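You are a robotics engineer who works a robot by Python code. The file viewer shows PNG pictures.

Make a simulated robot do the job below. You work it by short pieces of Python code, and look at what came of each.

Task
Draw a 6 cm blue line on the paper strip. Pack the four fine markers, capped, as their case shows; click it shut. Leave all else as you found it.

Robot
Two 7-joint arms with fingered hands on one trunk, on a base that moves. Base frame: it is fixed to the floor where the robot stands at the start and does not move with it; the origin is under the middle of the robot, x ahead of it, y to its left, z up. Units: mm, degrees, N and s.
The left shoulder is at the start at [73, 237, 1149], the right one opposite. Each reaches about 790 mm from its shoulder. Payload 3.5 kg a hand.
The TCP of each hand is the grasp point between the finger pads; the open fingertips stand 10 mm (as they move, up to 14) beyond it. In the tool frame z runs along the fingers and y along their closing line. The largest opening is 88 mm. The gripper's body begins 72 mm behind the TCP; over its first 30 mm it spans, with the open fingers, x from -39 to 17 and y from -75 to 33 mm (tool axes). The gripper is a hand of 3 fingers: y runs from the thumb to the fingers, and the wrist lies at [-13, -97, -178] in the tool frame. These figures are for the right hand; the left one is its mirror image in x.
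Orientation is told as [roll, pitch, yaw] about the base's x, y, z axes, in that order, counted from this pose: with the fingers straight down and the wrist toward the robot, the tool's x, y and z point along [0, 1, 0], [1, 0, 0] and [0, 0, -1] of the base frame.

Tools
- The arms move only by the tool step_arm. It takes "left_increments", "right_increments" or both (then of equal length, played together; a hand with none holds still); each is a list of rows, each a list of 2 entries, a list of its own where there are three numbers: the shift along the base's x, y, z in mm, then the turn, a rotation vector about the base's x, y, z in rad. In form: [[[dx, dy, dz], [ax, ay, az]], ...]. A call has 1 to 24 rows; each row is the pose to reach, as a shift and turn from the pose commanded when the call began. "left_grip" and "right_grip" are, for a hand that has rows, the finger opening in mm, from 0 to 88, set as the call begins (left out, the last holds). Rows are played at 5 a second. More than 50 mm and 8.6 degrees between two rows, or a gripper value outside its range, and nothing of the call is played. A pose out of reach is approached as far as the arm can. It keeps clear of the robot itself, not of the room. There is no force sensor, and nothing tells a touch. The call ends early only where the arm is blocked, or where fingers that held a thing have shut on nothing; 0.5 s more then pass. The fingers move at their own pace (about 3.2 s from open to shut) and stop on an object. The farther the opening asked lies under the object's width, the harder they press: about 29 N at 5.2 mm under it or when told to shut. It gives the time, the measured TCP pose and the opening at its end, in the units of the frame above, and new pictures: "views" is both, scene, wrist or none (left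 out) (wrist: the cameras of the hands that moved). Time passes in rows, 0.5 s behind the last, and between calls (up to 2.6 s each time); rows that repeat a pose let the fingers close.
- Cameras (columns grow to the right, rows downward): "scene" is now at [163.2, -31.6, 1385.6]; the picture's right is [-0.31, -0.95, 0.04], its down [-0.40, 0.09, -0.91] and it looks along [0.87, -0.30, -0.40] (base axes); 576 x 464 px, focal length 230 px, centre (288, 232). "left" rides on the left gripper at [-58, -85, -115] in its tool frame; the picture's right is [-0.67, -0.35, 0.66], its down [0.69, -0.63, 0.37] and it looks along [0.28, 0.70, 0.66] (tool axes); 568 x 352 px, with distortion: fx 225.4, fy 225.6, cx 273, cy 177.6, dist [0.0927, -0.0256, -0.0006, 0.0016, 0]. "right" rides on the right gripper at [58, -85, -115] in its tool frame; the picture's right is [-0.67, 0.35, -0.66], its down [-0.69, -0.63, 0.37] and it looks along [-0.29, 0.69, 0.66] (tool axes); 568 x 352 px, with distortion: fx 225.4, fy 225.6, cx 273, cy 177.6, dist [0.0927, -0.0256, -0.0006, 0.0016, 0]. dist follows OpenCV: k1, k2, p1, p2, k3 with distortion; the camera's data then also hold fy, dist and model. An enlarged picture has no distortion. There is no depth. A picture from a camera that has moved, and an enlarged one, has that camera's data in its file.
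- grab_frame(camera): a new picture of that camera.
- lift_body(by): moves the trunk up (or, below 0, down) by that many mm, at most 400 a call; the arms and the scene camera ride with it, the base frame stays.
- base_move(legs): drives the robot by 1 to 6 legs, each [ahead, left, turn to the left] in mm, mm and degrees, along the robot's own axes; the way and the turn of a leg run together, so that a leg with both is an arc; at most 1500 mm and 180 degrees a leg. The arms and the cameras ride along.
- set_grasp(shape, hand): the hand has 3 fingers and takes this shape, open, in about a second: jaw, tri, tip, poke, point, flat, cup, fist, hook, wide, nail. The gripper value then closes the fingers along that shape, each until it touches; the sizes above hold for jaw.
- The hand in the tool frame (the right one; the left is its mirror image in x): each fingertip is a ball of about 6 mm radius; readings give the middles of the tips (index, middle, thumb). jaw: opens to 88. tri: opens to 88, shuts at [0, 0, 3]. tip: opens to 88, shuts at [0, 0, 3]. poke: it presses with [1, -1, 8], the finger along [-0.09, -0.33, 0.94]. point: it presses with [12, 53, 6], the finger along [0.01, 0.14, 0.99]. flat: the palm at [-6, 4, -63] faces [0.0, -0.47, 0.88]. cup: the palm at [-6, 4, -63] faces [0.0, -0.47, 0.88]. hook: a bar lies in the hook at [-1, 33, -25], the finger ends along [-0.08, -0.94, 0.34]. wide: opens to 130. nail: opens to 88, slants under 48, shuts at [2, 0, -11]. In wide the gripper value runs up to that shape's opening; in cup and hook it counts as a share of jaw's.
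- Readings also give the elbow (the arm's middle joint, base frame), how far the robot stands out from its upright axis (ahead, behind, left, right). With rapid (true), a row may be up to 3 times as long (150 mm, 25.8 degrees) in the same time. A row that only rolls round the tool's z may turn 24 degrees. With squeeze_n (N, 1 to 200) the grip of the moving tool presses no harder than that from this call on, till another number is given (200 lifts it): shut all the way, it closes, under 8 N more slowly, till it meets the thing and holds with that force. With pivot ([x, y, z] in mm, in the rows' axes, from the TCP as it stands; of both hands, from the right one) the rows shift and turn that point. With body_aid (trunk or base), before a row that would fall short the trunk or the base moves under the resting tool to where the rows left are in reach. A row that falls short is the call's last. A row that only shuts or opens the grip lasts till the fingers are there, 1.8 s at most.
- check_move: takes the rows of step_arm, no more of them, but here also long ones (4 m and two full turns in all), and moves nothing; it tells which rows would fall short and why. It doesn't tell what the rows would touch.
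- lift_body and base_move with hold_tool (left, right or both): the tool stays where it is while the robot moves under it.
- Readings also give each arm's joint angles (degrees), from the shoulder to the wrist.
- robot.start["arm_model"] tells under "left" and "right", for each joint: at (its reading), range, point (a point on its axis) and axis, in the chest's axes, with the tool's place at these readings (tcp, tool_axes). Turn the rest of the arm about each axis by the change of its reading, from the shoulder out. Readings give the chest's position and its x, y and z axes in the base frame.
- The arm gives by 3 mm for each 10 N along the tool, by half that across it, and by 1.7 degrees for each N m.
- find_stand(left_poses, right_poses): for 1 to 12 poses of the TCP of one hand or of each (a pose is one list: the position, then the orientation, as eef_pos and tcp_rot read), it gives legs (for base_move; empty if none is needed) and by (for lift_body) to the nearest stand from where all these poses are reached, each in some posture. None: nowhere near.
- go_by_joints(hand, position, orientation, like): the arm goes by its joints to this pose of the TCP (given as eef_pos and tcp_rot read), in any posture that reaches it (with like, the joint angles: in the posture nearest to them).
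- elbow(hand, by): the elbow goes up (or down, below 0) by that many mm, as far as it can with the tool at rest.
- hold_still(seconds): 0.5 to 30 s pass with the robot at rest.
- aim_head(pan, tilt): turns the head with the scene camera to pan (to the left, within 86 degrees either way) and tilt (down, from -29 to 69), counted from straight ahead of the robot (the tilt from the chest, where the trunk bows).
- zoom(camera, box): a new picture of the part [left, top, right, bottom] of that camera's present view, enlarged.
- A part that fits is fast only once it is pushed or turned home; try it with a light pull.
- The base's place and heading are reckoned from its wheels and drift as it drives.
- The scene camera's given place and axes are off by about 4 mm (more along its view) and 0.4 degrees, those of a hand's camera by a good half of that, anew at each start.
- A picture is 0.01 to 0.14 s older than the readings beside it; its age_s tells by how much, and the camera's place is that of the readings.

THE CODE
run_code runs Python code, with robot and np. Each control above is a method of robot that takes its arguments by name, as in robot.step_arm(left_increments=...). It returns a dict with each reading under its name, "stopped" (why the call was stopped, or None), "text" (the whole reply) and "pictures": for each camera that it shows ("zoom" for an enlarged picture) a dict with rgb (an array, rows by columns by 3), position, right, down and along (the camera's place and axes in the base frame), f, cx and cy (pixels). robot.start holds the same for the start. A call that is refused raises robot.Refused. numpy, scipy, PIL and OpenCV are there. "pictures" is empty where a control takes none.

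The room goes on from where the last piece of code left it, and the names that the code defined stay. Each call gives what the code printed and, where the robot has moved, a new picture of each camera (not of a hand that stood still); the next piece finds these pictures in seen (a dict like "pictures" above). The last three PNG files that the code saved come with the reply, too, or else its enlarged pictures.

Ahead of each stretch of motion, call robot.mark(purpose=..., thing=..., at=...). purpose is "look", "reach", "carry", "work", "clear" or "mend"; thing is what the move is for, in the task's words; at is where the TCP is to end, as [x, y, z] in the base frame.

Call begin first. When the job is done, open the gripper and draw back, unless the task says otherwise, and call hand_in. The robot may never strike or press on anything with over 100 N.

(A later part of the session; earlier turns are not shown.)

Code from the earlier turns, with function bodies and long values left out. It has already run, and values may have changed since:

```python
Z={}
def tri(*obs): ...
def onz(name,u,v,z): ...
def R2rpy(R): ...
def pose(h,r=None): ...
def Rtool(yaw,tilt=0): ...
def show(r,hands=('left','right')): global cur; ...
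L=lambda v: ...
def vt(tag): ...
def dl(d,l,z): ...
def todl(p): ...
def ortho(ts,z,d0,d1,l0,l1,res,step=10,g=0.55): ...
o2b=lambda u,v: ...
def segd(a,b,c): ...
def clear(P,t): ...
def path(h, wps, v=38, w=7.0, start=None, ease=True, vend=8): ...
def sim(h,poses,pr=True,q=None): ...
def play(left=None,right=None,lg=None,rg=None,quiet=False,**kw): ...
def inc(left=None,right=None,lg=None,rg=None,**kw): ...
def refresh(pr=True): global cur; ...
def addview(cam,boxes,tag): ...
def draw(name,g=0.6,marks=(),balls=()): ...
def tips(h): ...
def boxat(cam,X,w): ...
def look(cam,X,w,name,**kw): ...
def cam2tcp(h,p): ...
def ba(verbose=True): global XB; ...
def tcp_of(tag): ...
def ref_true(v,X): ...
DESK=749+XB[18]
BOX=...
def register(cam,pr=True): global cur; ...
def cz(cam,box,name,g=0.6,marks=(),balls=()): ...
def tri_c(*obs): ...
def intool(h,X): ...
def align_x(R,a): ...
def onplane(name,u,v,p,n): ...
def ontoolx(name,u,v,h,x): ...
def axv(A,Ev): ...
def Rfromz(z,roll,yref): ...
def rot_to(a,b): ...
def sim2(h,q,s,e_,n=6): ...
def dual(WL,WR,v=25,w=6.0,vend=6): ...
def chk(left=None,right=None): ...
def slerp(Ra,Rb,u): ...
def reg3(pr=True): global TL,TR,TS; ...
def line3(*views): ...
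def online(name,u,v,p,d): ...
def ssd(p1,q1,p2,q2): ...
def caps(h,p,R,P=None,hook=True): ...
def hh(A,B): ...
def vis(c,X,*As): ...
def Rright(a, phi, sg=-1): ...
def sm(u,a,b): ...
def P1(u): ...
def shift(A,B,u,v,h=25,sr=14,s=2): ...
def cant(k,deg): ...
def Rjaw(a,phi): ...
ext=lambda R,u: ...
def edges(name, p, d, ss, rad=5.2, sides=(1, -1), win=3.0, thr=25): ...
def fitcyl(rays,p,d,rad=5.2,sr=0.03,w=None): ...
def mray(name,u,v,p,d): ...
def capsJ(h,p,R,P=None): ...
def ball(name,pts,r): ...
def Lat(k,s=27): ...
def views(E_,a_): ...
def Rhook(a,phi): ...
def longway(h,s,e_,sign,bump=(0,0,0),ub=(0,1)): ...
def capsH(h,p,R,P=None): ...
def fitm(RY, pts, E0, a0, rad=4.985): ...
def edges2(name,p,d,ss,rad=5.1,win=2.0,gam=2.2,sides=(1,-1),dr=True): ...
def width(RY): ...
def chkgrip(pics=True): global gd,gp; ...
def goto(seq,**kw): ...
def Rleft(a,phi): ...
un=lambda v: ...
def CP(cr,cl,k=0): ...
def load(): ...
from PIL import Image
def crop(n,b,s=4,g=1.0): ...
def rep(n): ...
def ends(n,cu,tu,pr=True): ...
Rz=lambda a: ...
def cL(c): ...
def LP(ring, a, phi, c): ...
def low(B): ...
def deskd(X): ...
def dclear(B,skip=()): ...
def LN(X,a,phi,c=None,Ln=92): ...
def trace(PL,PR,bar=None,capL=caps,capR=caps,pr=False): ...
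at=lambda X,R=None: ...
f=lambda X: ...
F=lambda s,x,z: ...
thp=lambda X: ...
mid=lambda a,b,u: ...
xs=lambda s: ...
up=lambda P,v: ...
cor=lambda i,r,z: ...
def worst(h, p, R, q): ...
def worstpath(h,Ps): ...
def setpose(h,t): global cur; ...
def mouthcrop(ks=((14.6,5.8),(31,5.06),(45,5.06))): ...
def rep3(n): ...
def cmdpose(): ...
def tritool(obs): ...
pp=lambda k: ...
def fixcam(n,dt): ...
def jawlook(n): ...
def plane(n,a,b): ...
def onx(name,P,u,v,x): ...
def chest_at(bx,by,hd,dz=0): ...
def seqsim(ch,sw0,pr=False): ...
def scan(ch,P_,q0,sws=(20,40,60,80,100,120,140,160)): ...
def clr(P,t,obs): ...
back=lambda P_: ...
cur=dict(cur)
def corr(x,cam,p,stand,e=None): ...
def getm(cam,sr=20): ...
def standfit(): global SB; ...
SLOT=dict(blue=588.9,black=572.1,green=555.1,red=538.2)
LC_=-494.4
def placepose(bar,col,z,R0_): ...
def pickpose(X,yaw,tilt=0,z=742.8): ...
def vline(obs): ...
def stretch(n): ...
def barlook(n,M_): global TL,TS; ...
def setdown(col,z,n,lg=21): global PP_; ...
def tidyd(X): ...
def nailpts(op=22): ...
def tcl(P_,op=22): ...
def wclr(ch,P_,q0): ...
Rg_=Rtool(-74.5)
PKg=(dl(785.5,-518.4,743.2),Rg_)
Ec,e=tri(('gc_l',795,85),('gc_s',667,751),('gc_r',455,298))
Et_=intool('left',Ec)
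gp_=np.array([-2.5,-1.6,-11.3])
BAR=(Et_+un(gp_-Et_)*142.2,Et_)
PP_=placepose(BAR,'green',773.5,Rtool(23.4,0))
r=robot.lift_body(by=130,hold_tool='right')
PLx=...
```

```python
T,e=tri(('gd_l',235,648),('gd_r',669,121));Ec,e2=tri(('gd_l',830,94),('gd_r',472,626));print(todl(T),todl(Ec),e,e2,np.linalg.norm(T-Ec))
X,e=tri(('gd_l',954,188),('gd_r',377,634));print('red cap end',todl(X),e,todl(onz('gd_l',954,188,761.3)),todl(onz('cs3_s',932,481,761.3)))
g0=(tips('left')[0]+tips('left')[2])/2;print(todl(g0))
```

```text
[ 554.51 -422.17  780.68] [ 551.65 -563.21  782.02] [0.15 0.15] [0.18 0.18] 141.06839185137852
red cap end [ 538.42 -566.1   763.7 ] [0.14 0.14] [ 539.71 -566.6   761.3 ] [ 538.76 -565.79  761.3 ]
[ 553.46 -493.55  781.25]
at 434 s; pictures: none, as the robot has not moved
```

```python
BAR=(intool('left',dl(555,-421.6,780.3)),intool('left',dl(552.2,-563.6,781.4)))
setdown('green',773.3,'ge')
```

```text
[ 1.45 -1.67 -7.53] [ 0.52  0.27 24.13]
t 437.3 stopped: None
  left [706.4, -231.5, 764.0] [0.6, 0.0, 24.3] w 4.5 q [11.5, 5.3, -19.6, 65.4, -1.7, -91.6, 125.8] elb [494.2, -23.9, 1049.7] l -218 sw 13 tips [[-3.4, 6.8, -10.6], [6.7, -1.8, -48.4], [-2.3, -10.9, -11.3]]
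  chest [225.0, -113.5, 1338.0] [0.7074, -0.7067, -0.0064] base [245.5, -137.2, -44.9] [436.0, 250.0, 321.0, 352.0]
["left joints allow a turn about the tool's z of: [180.0, -50.0]"]
t 438.6 stopped: None
  left [707.0, -231.0, 762.5] [0.6, 0.0, 24.3] w 20.5 q [11.5, 5.4, -19.6, 65.3, -1.7, -91.4, 125.7] elb [496.0, -24.1, 1052.0] l -219 sw 14 tips [[-1.1, 16.2, -10.7], [7.2, -3.3, -42.5], [-2.3, -17.3, -10.8]]
  chest [224.9, -113.5, 1338.0] [0.7074, -0.7068, -0.0064] base [245.5, -137.2, -44.9] [436.0, 250.0, 321.0, 352.0]
["left joints allow a turn about the tool's z of: [180.0, -50.0]"]
at 440 s; pictures: scene, left, ge_l.png, ge_s.png, ge_r.png
```

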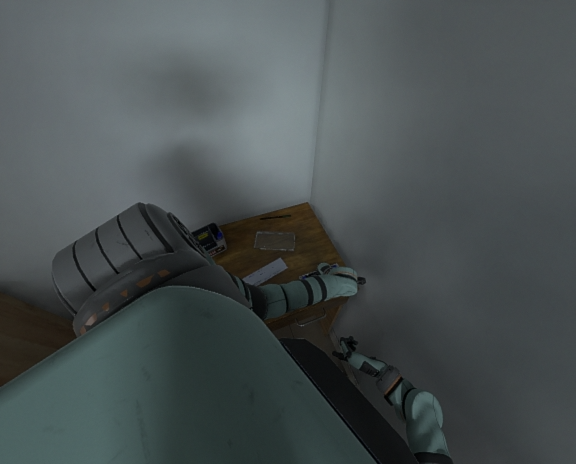

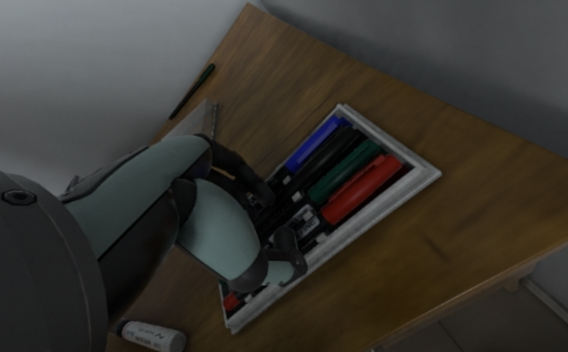

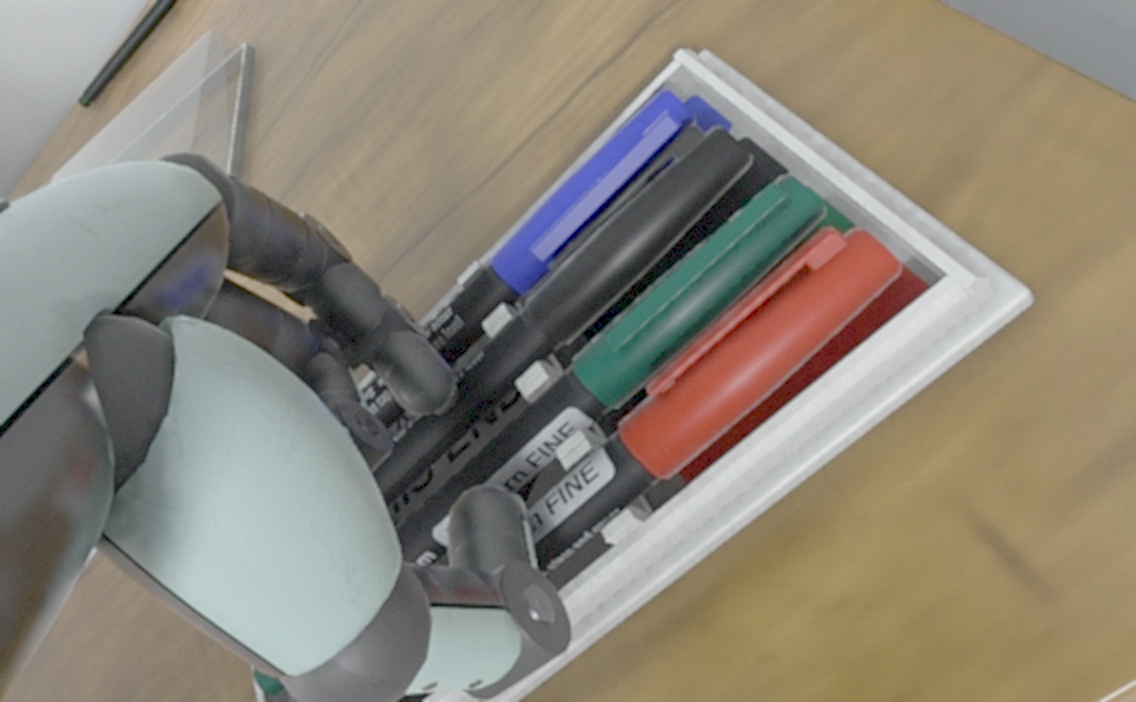

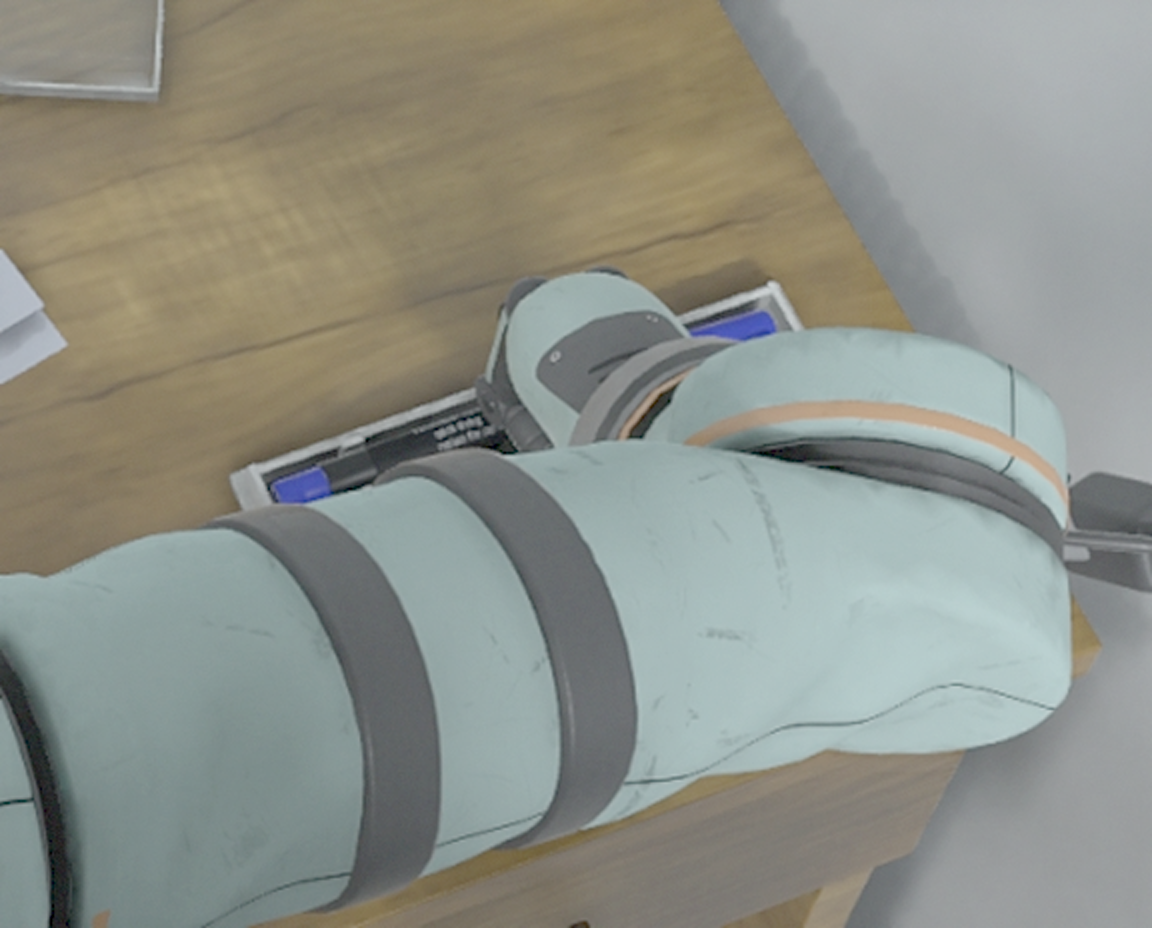

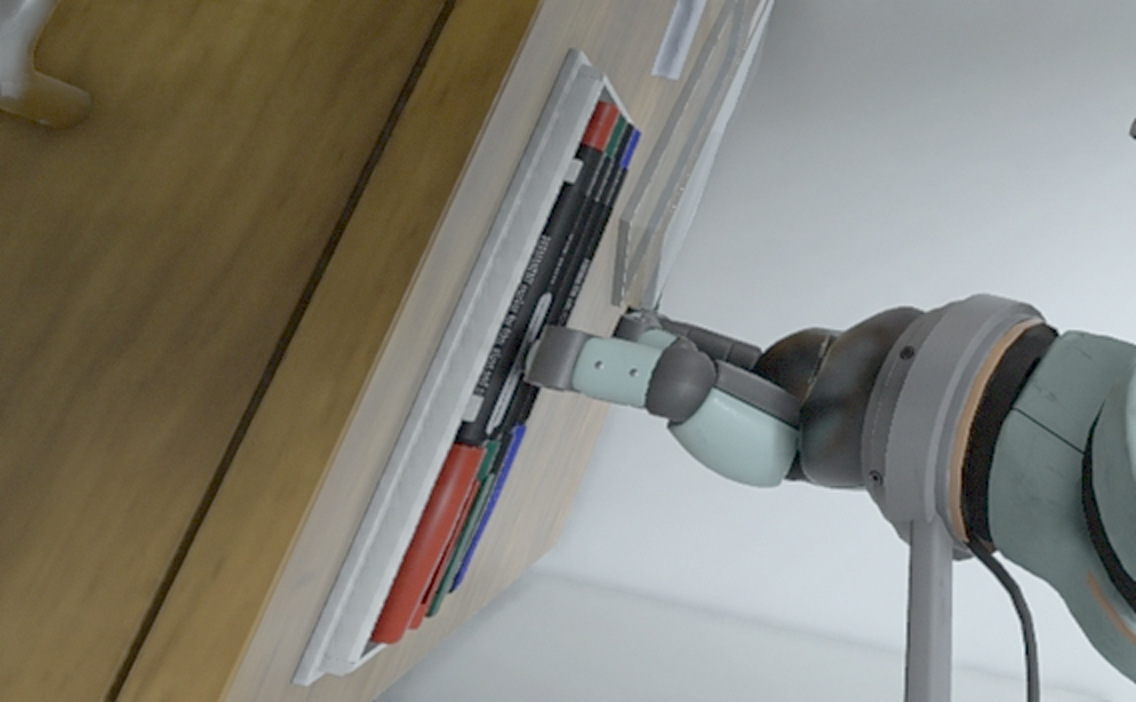

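```python
LID=np.array([877.6,-36.6,0]);Rl_=Rtool(-0.6)
setpose('left',PP_[0]);P0=pose('left')
P1_=(P0[0]+dl(20,10,45),Rtool(21))
robot.mark(purpose='clear',thing='green marker',at=L(P1_[0]))
play(left=path('left',[up(P0,(0,0,20)),P1_],v=22,vend=14));r=robot.set_grasp(shape='wide',hand='left');show(r,['left']);setpose('left',P1_[0])
HL=(LID+[0,-1,800],Rl_)
PLx=path('left',[up(mid(P1_,HL,0.8),(0,0,10)),HL],v=36,w=8,vend=10)
trace(PLx+[up(HL,(0,0,-37))],[],capL=capsJ,capR=capsH);worstpath('left',PLx[::2]+[up(HL,(0,0,-37))])
if chk(PLx+[up(HL,(0,0,-37))]):
    robot.mark(purpose='reach',thing='lid of the case',at=L(LID+[0,-1,763]))
    play(left=PLx,lg=100);TL=register('left');TS=register('scene')
    cz('left',[120,70,500,305],'la_l',g=0.45);look('scene',dl(565,LC_,765),64,'cs4_s',g=0.45);look('right',LID+[0,0,790],160,'la_r',g=0.5)
```

```text
t 441.1 stopped: None
  left [721.2, -213.1, 808.4] [-0.2, 0.1, 21.1] w 20.5 q [7.8, 12.4, -21.8, 80.9, 7.8, -99.6, 122.9] elb [506.3, 18.9, 1049.9] l -184 sw 21 tips [[-1.1, 16.2, -10.7], [6.9, -2.9, -40.7], [-2.3, -17.3, -10.8]]
  chest [224.9, -112.2, 1338.2] [0.7074, -0.7068, -0.0063] base [245.5, -137.2, -44.9] [427.0, 250.0, 362.0, 352.0]
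["left joints allow a turn about the tool's z of: [360.0, -70.0]"]
t 442.1 stopped: None
  left [722.3, -214.6, 808.8] [-0.1, 0.1, 21.2] w 128.0 q [7.8, 12.3, -21.7, 80.8, 7.7, -99.6, 122.8] elb [505.5, 17.4, 1048.2] l -185 sw 21 tips [[-4.2, 69.1, -11.3], [9.8, 64.5, -8.0], [1.8, -70.2, -11.5]]
  chest [224.1, -114.6, 1339.0] [0.7074, -0.7067, -0.0064] base [245.5, -137.2, -44.9] [438.0, 250.0, 360.0, 352.0]
10 rows; min [mL mR flowers hh bar deskL deskR elbR sw] [37.0, 11.0, 85.0, 117.0, 0.0, -4.0, 174.0, -366.0, 23.0] end [  8.  42. -28.  60.  18. -43.  86.] [   3.   11.  -41.   73.  124.  -57. -161.]
left [(23, 13, -98, (89, 23)), (37, 23, -89, (79, 13)), (54, 35, -76, (73, 6)), (69, 44, -59, (72, 9)), (76, 47, -50, (73, 4)), (75, 42, -42, (66, 3))]
['every row is in reach']
t 445.0 stopped: None
  left [877.9, -38.6, 800.6] [-0.2, 0.0, -0.7] w 99.4 q [4.0, 47.1, -25.4, 71.8, 23.5, -51.1, 87.3] elb [604.1, 147.4, 1128.0] l -105 sw 75 tips [[-5.3, 55.3, -1.9], [9.2, 56.0, 0.6], [-0.3, -56.4, -1.8]]
  chest [225.4, -112.3, 1338.8] [0.7075, -0.7067, -0.0062] base [245.5, -137.2, -44.9] [435.0, 250.0, 575.0, 351.0]
["left joints allow a turn about the tool's z of: [40.0, -90.0]"]
left reg n 567 e [-0.1  -0.47  0.04 -0.06  0.14 -0.14] res 0.06
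  tcp [877.59 -38.54 800.97] dl [ 790.11 -383.9   800.97] [-0.08  0.13 -0.74]
scene reg n 1796 e [ 0.34 -1.51  0.23  0.04 -0.02 -0.01] res 0.04
at 450 s; pictures: scene, left, la_l.png, cs4_s.png, la_r.png
```

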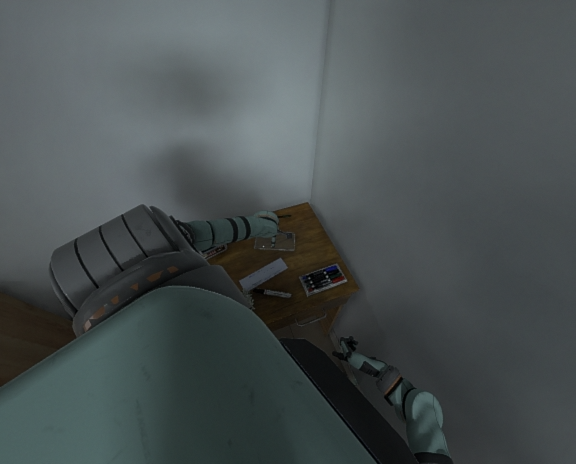

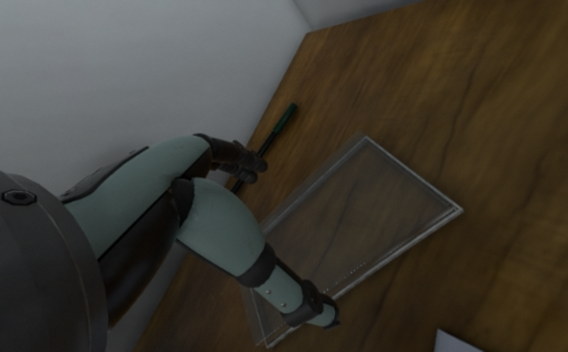

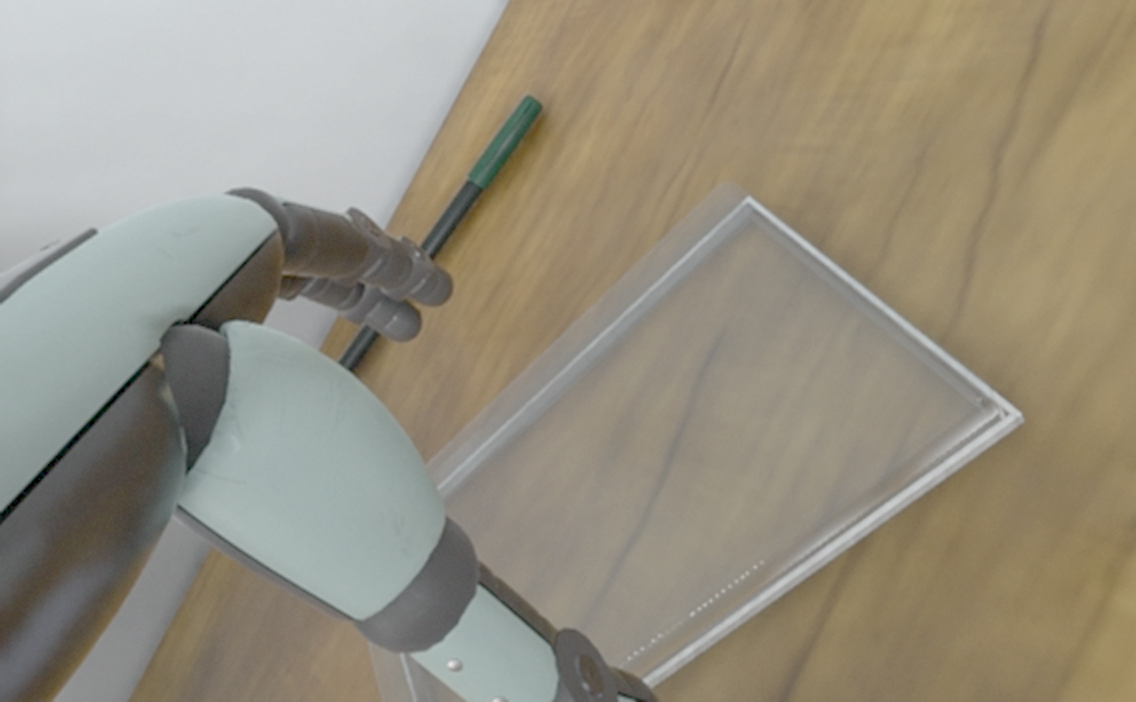

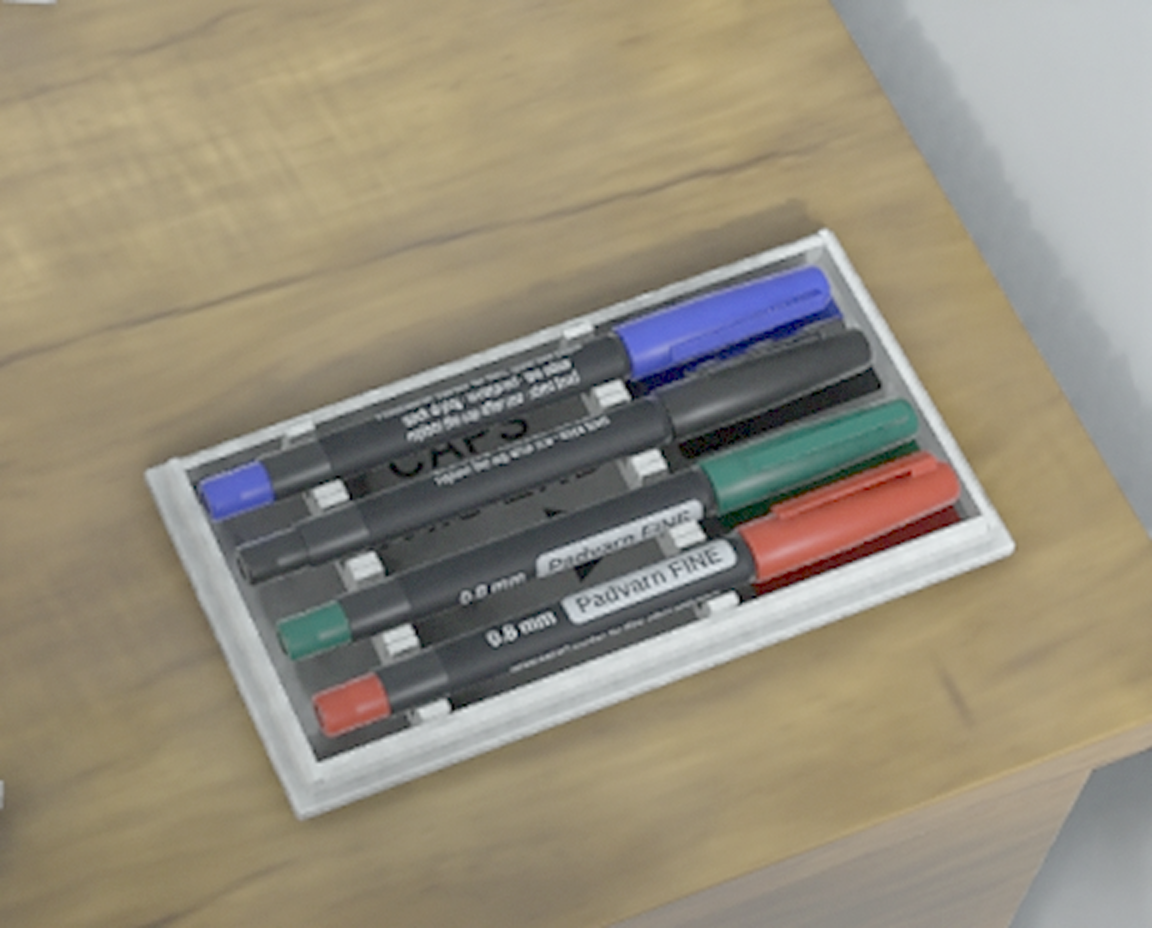

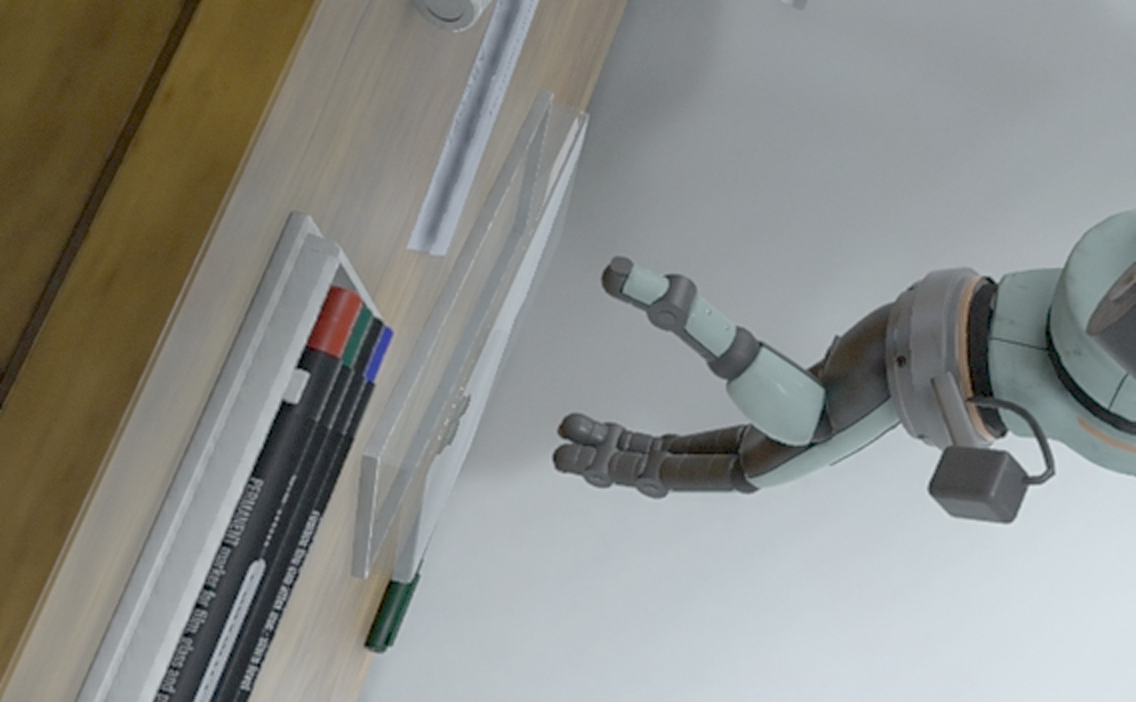

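```python
Image.fromarray(ortho([Z['cs4_s']],761.3,610,515,-408,-582,0.14)).save('o1.png')
for nm,o in dict(flange_NL=[('cs_r',595,62),('case_s1',536,827)],flange_NRtop=[('ge_l',1033,293),('kb_r',52,610)],rim_NR=[('ge_l',980,279),('kb_r',160,563)]).items():
    X,e=tri(*o);print(nm,todl(X),e)
print('lid',[onz('la_l',u,v,754.3) for u,v in ((749,196),(1024,417))])
cz('left',[340,120,480,230],'lb_l',g=0.45);cz('left',[225,280,335,352],'lb_l2',g=0.45);
```

```text
flange_NL [ 523.35 -415.88  751.53] [0.2 0.2]
flange_NRtop [ 524.37 -574.23  752.69] [0.59 0.59]
rim_NR [ 527.11 -569.42  760.57] [1.49 1.49]
lid [array([ 918.58, -117.8 ,  754.3 ]), array([ 835.22, -116.82,  754.3 ])]
at 452 s; pictures: o1.png, lb_l.png, lb_l2.png
```

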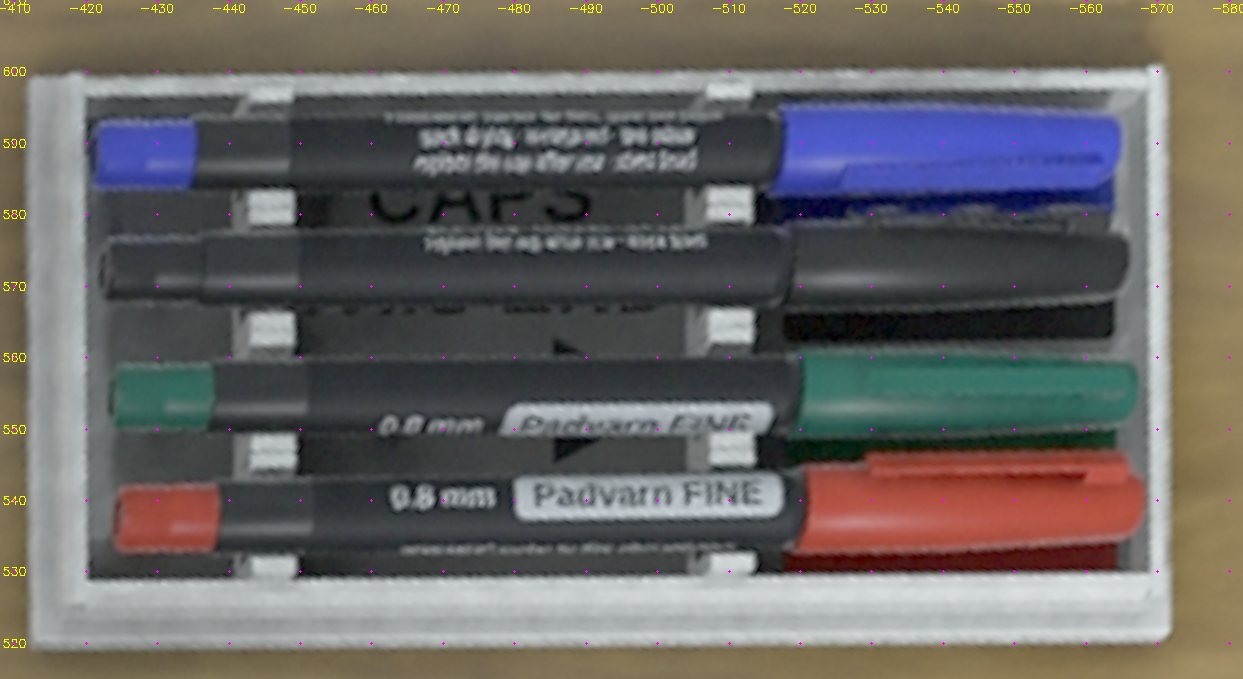

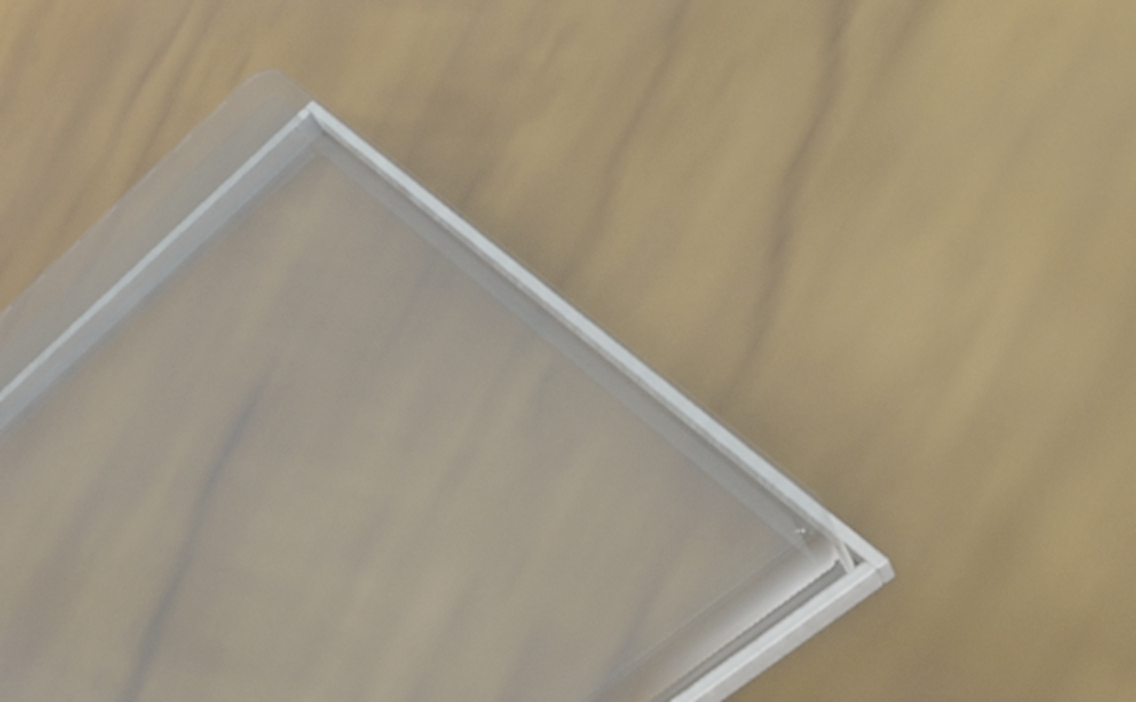

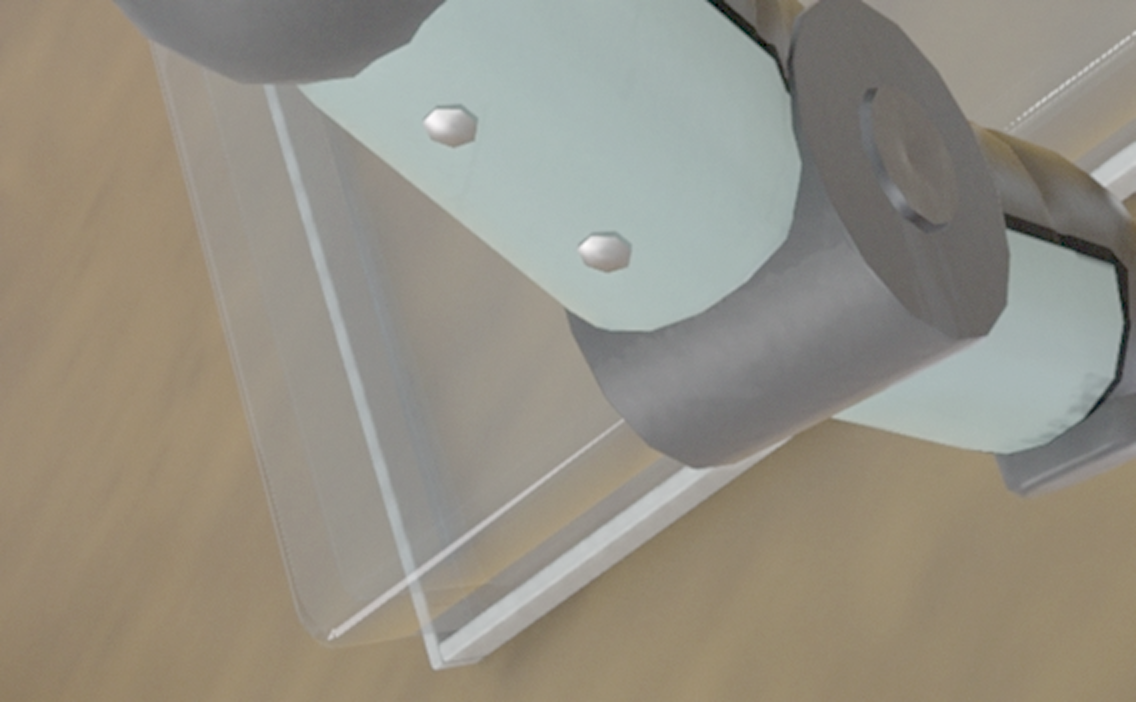

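```python
PLd=(np.array([877.4,-37.6,763.2]),Rl_)
play(left=[up(PLd,(0,0,z_)) for z_ in (31,19,9,3,0)],lg=96);TL=register('left');print([t.round(1) for t in tips('left')]);PLd0=pose('left')
r=robot.step_arm(left_increments=[[[0,0,0],[0,0,0]]],left_grip=0,squeeze_n=8);show(r,['left'])
TL=register('left');print([t.round(1) for t in tips('left')])
cz('left',[190,110,500,302],'lc_l',g=0.45);look('right',LID+[0,0,790],160,'lc_r',g=0.5);look('scene',(880,-35,760),60,'lc_s',g=0.5);
```

```text
t 455.6 stopped: None
  left [879.0, -38.6, 763.0] [-0.1, -0.1, -0.7] w 97.5 q [6.9, 42.4, -27.2, 60.8, 17.5, -43.2, 86.2] elb [596.1, 120.7, 1112.9] l -126 sw 74 tips [[-5.0, 52.2, -0.3], [9.5, 52.3, 0.6], [0.0, -54.5, -1.3]]
  chest [225.0, -112.5, 1339.2] [0.7074, -0.7068, -0.0066] base [245.6, -137.2, -44.9] [433.0, 250.0, 574.0, 351.0]
["left joints allow a turn about the tool's z of: [70.0, -70.0]"]
left reg n 289 e [ 1.06 -1.31 -1.32 -0.13 -0.1  -0.06] res 0.08
  tcp [877.23 -37.78 763.08] dl [ 790.08 -383.06  763.08] [-0.   -0.27 -0.84]
[array([929.4, -43.5, 763.6]), array([929.7, -29. , 762.7]), array([822.7, -37. , 764.1])]
t 458.3 stopped: None
  left [878.6, -38.3, 764.9] [0.0, -0.2, -0.7] w 76.9 q [6.9, 42.4, -27.1, 60.8, 17.5, -43.1, 86.2] elb [597.1, 120.9, 1112.6] l -126 sw 74 tips [[-5.2, 43.6, 3.3], [8.9, 44.1, 3.1], [0.0, -46.1, 2.2]]
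  chest [224.2, -113.5, 1339.5] [0.7074, -0.7068, -0.006] base [245.5, -137.2, -44.9] [426.0, 250.0, 572.0, 351.0]
["left joints allow a turn about the tool's z of: [70.0, -70.0]"]
left reg n 293 e [ 0.84 -1.75 -0.51 -0.05  0.05  0.05] res 0.05
  tcp [876.95 -37.62 763.96] dl [ 789.88 -382.81  763.96] [ 0.05 -0.15 -0.71]
[array([920.5, -43.4, 760.8]), array([921.2, -29.3, 761. ]), array([830.9, -37. , 761.6])]
at 461 s; pictures: scene, left, lc_l.png, lc_r.png, lc_s.png
```

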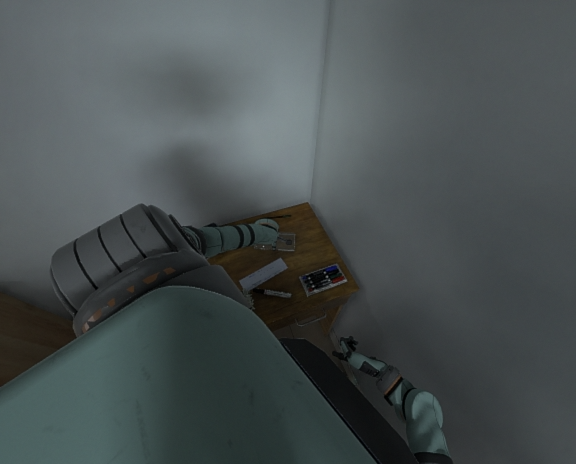

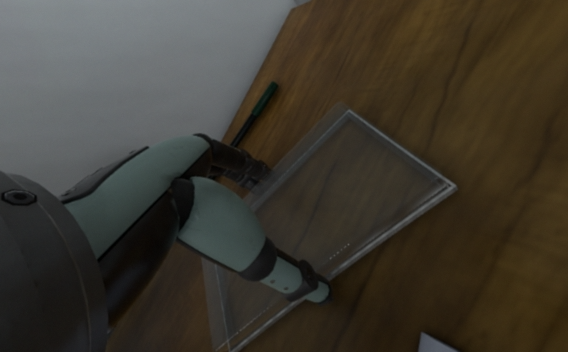

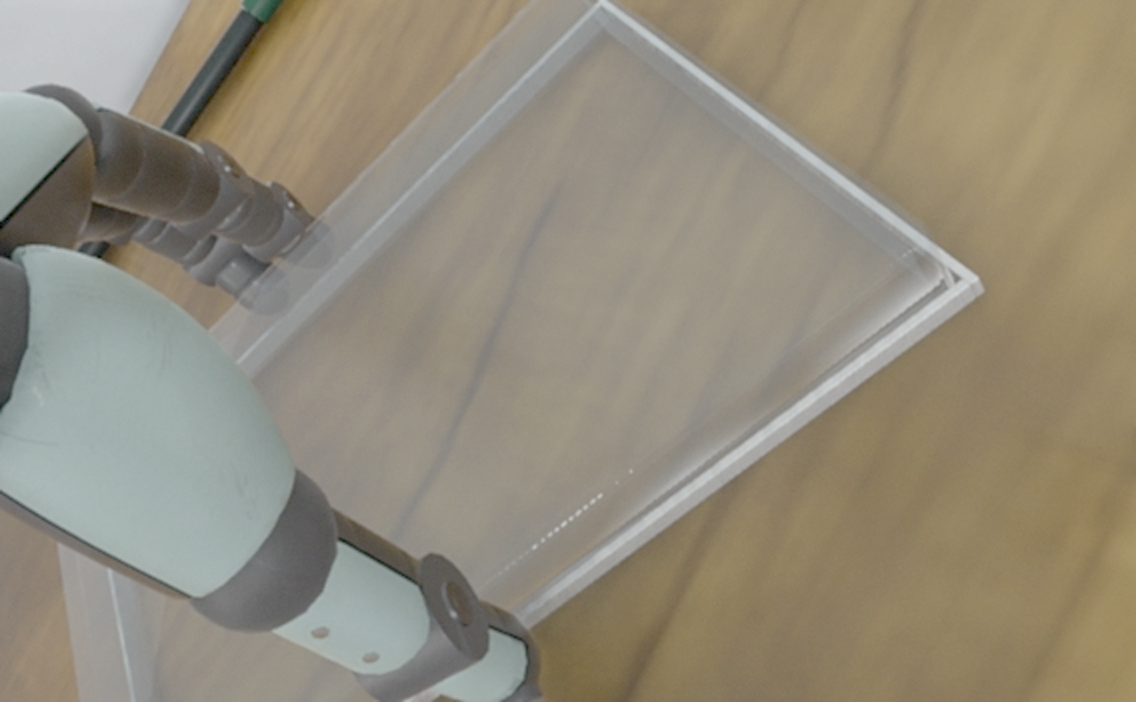

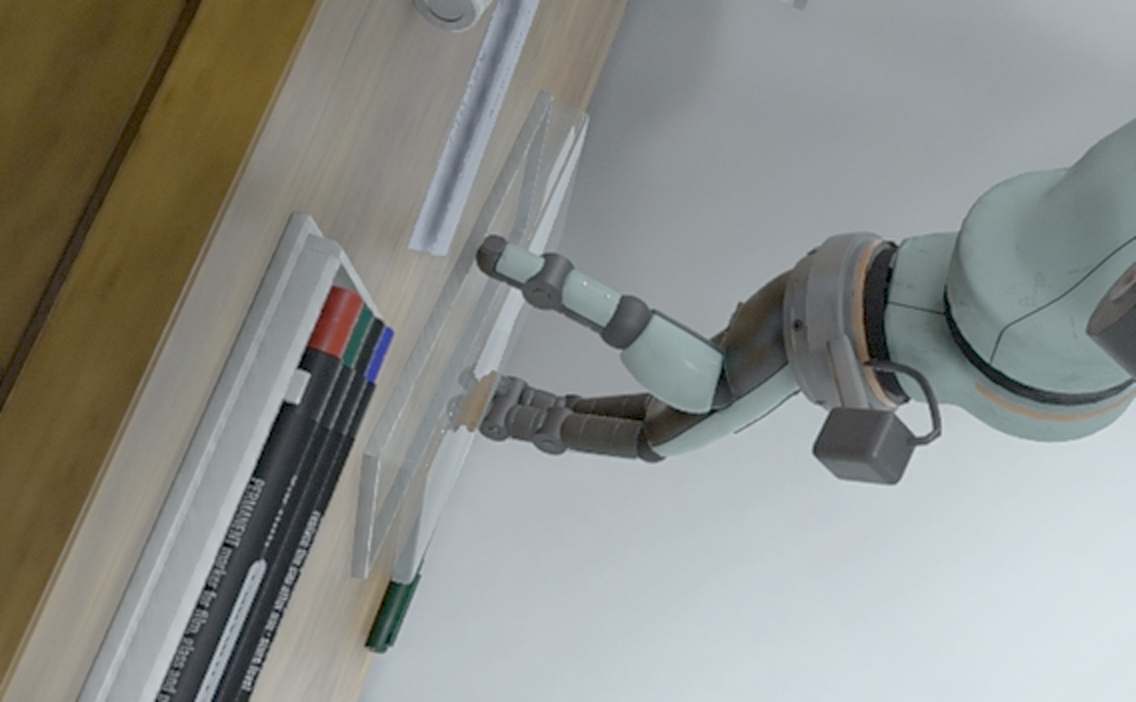

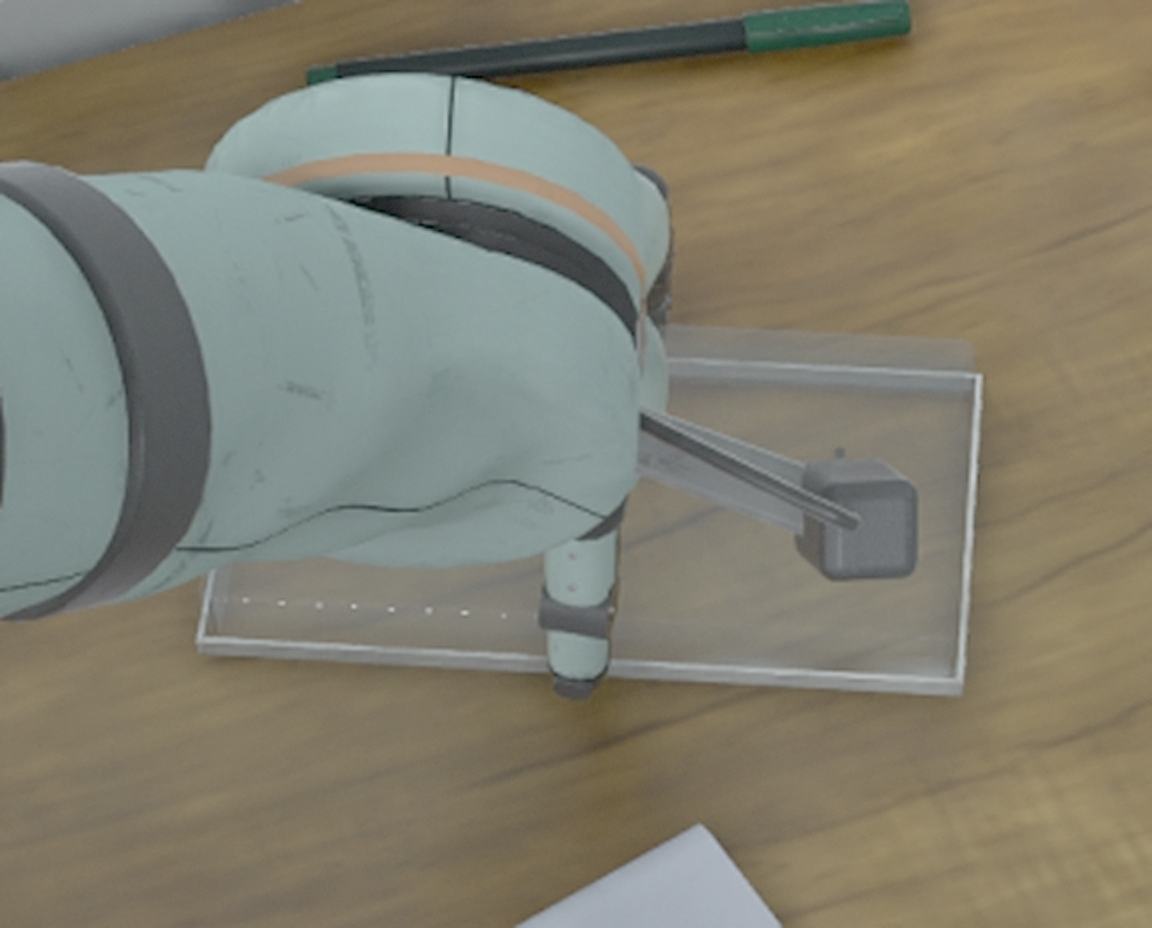

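```python
cn=dict(FR=onz('lc_s',983,374,754.3),NR=onz('lc_s',965,681,754.3),NL=onz('lc_s',197,641,754.3));print(cn,onz('lc_l',979,277,754.3),onz('lc_l',985,290,DESK))
Cl=(cn['FR']+cn['NL'])/2;yl=np.degrees(np.arctan2(*(cn['NL']-cn['NR'])[[1,0]]))-90;print(Cl,yl,np.linalg.norm(cn['FR']-cn['NR']),np.linalg.norm(cn['NL']-cn['NR']))
Pn_=pose('left');LT=(Pn_[1].T@(Cl-Pn_[0]),Pn_[1].T@Rz(yl))   # lid frame (band top centre) in tool
CC=dl(563.6,-494.5,757.0);CY=23.76
def lidpose(LT):
    R=Rz(CY)@LT[1].T;return CC-R@LT[0],R
PPl=lidpose(LT);print(todl(PPl[0]),R2rpy(PPl[1]))
PLx=path('left',[up(Pn_,(0,0,22)),up(mid(Pn_,PPl,0.15),(0,0,38)),up(mid(Pn_,PPl,0.92),(0,0,38)),up(PPl,(0,0,27)),up(PPl,(0,0,13))],v=28,w=7,vend=5)
trace(PLx,[],capL=capsJ,capR=capsH);worstpath('left',PLx[::3])
LCN=dict(NR=(-40.9,-81.3),FR=(40.9,-81.3),NL=(-40.9,81.3),FL=(40.9,81.3))
def lidlook(n):
    global TL
    TL=register('left');t,R=pose('left')
    mk_=[t+R@(LT[0]+LT[1]@np.array([x,y,z])) for x,y in LCN.values() for z in (0,-4.7)]
    cz('left',[310,85,490,197],n+'_l',g=0.5,marks=mk_);cz('left',[190,278,310,352],n+'_l2',g=0.45,marks=mk_);look('right',dl(545,LC_,765),240,n+'_r',g=0.5,marks=mk_);print([todl(m).round(1) for m in mk_[1::2]])
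if chk(PLx):
    robot.mark(purpose='carry',thing='lid of the case',at=L(PPl[0]))
    play(left=PLx);lidlook('ld')
```

```text
{'FR': array([ 915.76, -118.56,  754.3 ]), 'NR': array([ 834.11, -117.41,  754.3 ]), 'NL': array([836.27,  46.48, 754.3 ])} [ 833.77 -116.33  754.3 ] [ 833.66 -116.34  749.66]
[876.02 -36.04 754.3 ] -0.7556898000454311 81.65704480587 163.9024783519228
[ 564.56 -496.06  766.66] [ 0.05 -0.15 23.8 ]
14 rows; min [mL mR flowers hh bar deskL deskR elbR sw] [31.0, 11.0, 84.0, 86.0, 0.0, 5.0, 174.0, -365.0, 17.0] end [ 12.   8. -22.  69.   3. -95. 127.] [   3.   10.  -41.   73.  124.  -57. -161.]
left [(74, 43, -44, (67, 2)), (62, 39, -64, (70, 2)), (44, 28, -81, (73, 20)), (26, 15, -94, (87, 14)), (18, 8, -95, (100, 18))]
['every row is in reach']
t 465.8 stopped: None
  left [715.6, -231.8, 776.4] [0.1, 0.0, 23.5] w 78.1 q [11.7, 8.4, -22.3, 69.3, 3.1, -94.8, 126.5] elb [504.8, -12.1, 1049.9] l -212 sw 18 tips [[-5.6, 44.0, 4.7], [9.7, 42.7, 4.1], [-0.3, -46.5, 1.8]]
  chest [223.3, -113.4, 1339.5] [0.7074, -0.7068, -0.0064] base [245.5, -137.2, -44.9] [439.0, 250.0, 339.0, 352.0]
["left joints allow a turn about the tool's z of: [180.0, -60.0]"]
left reg n 453 e [-0.33 -1.02 -0.04  0.02 -0.06  0.  ] res 0.07
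  tcp [ 714.56 -231.4   776.93] dl [ 563.89 -496.15  776.93] [ 0.18 -0.06 23.56]
[array([ 522.2, -575.9,  762.5]), array([ 604. , -575.8,  762.3]), array([ 521.8, -413.3,  762.8]), array([ 603.6, -413.2,  762.7])]
at 468 s; pictures: scene, left, ld_l.png, ld_l2.png, ld_r.png
```

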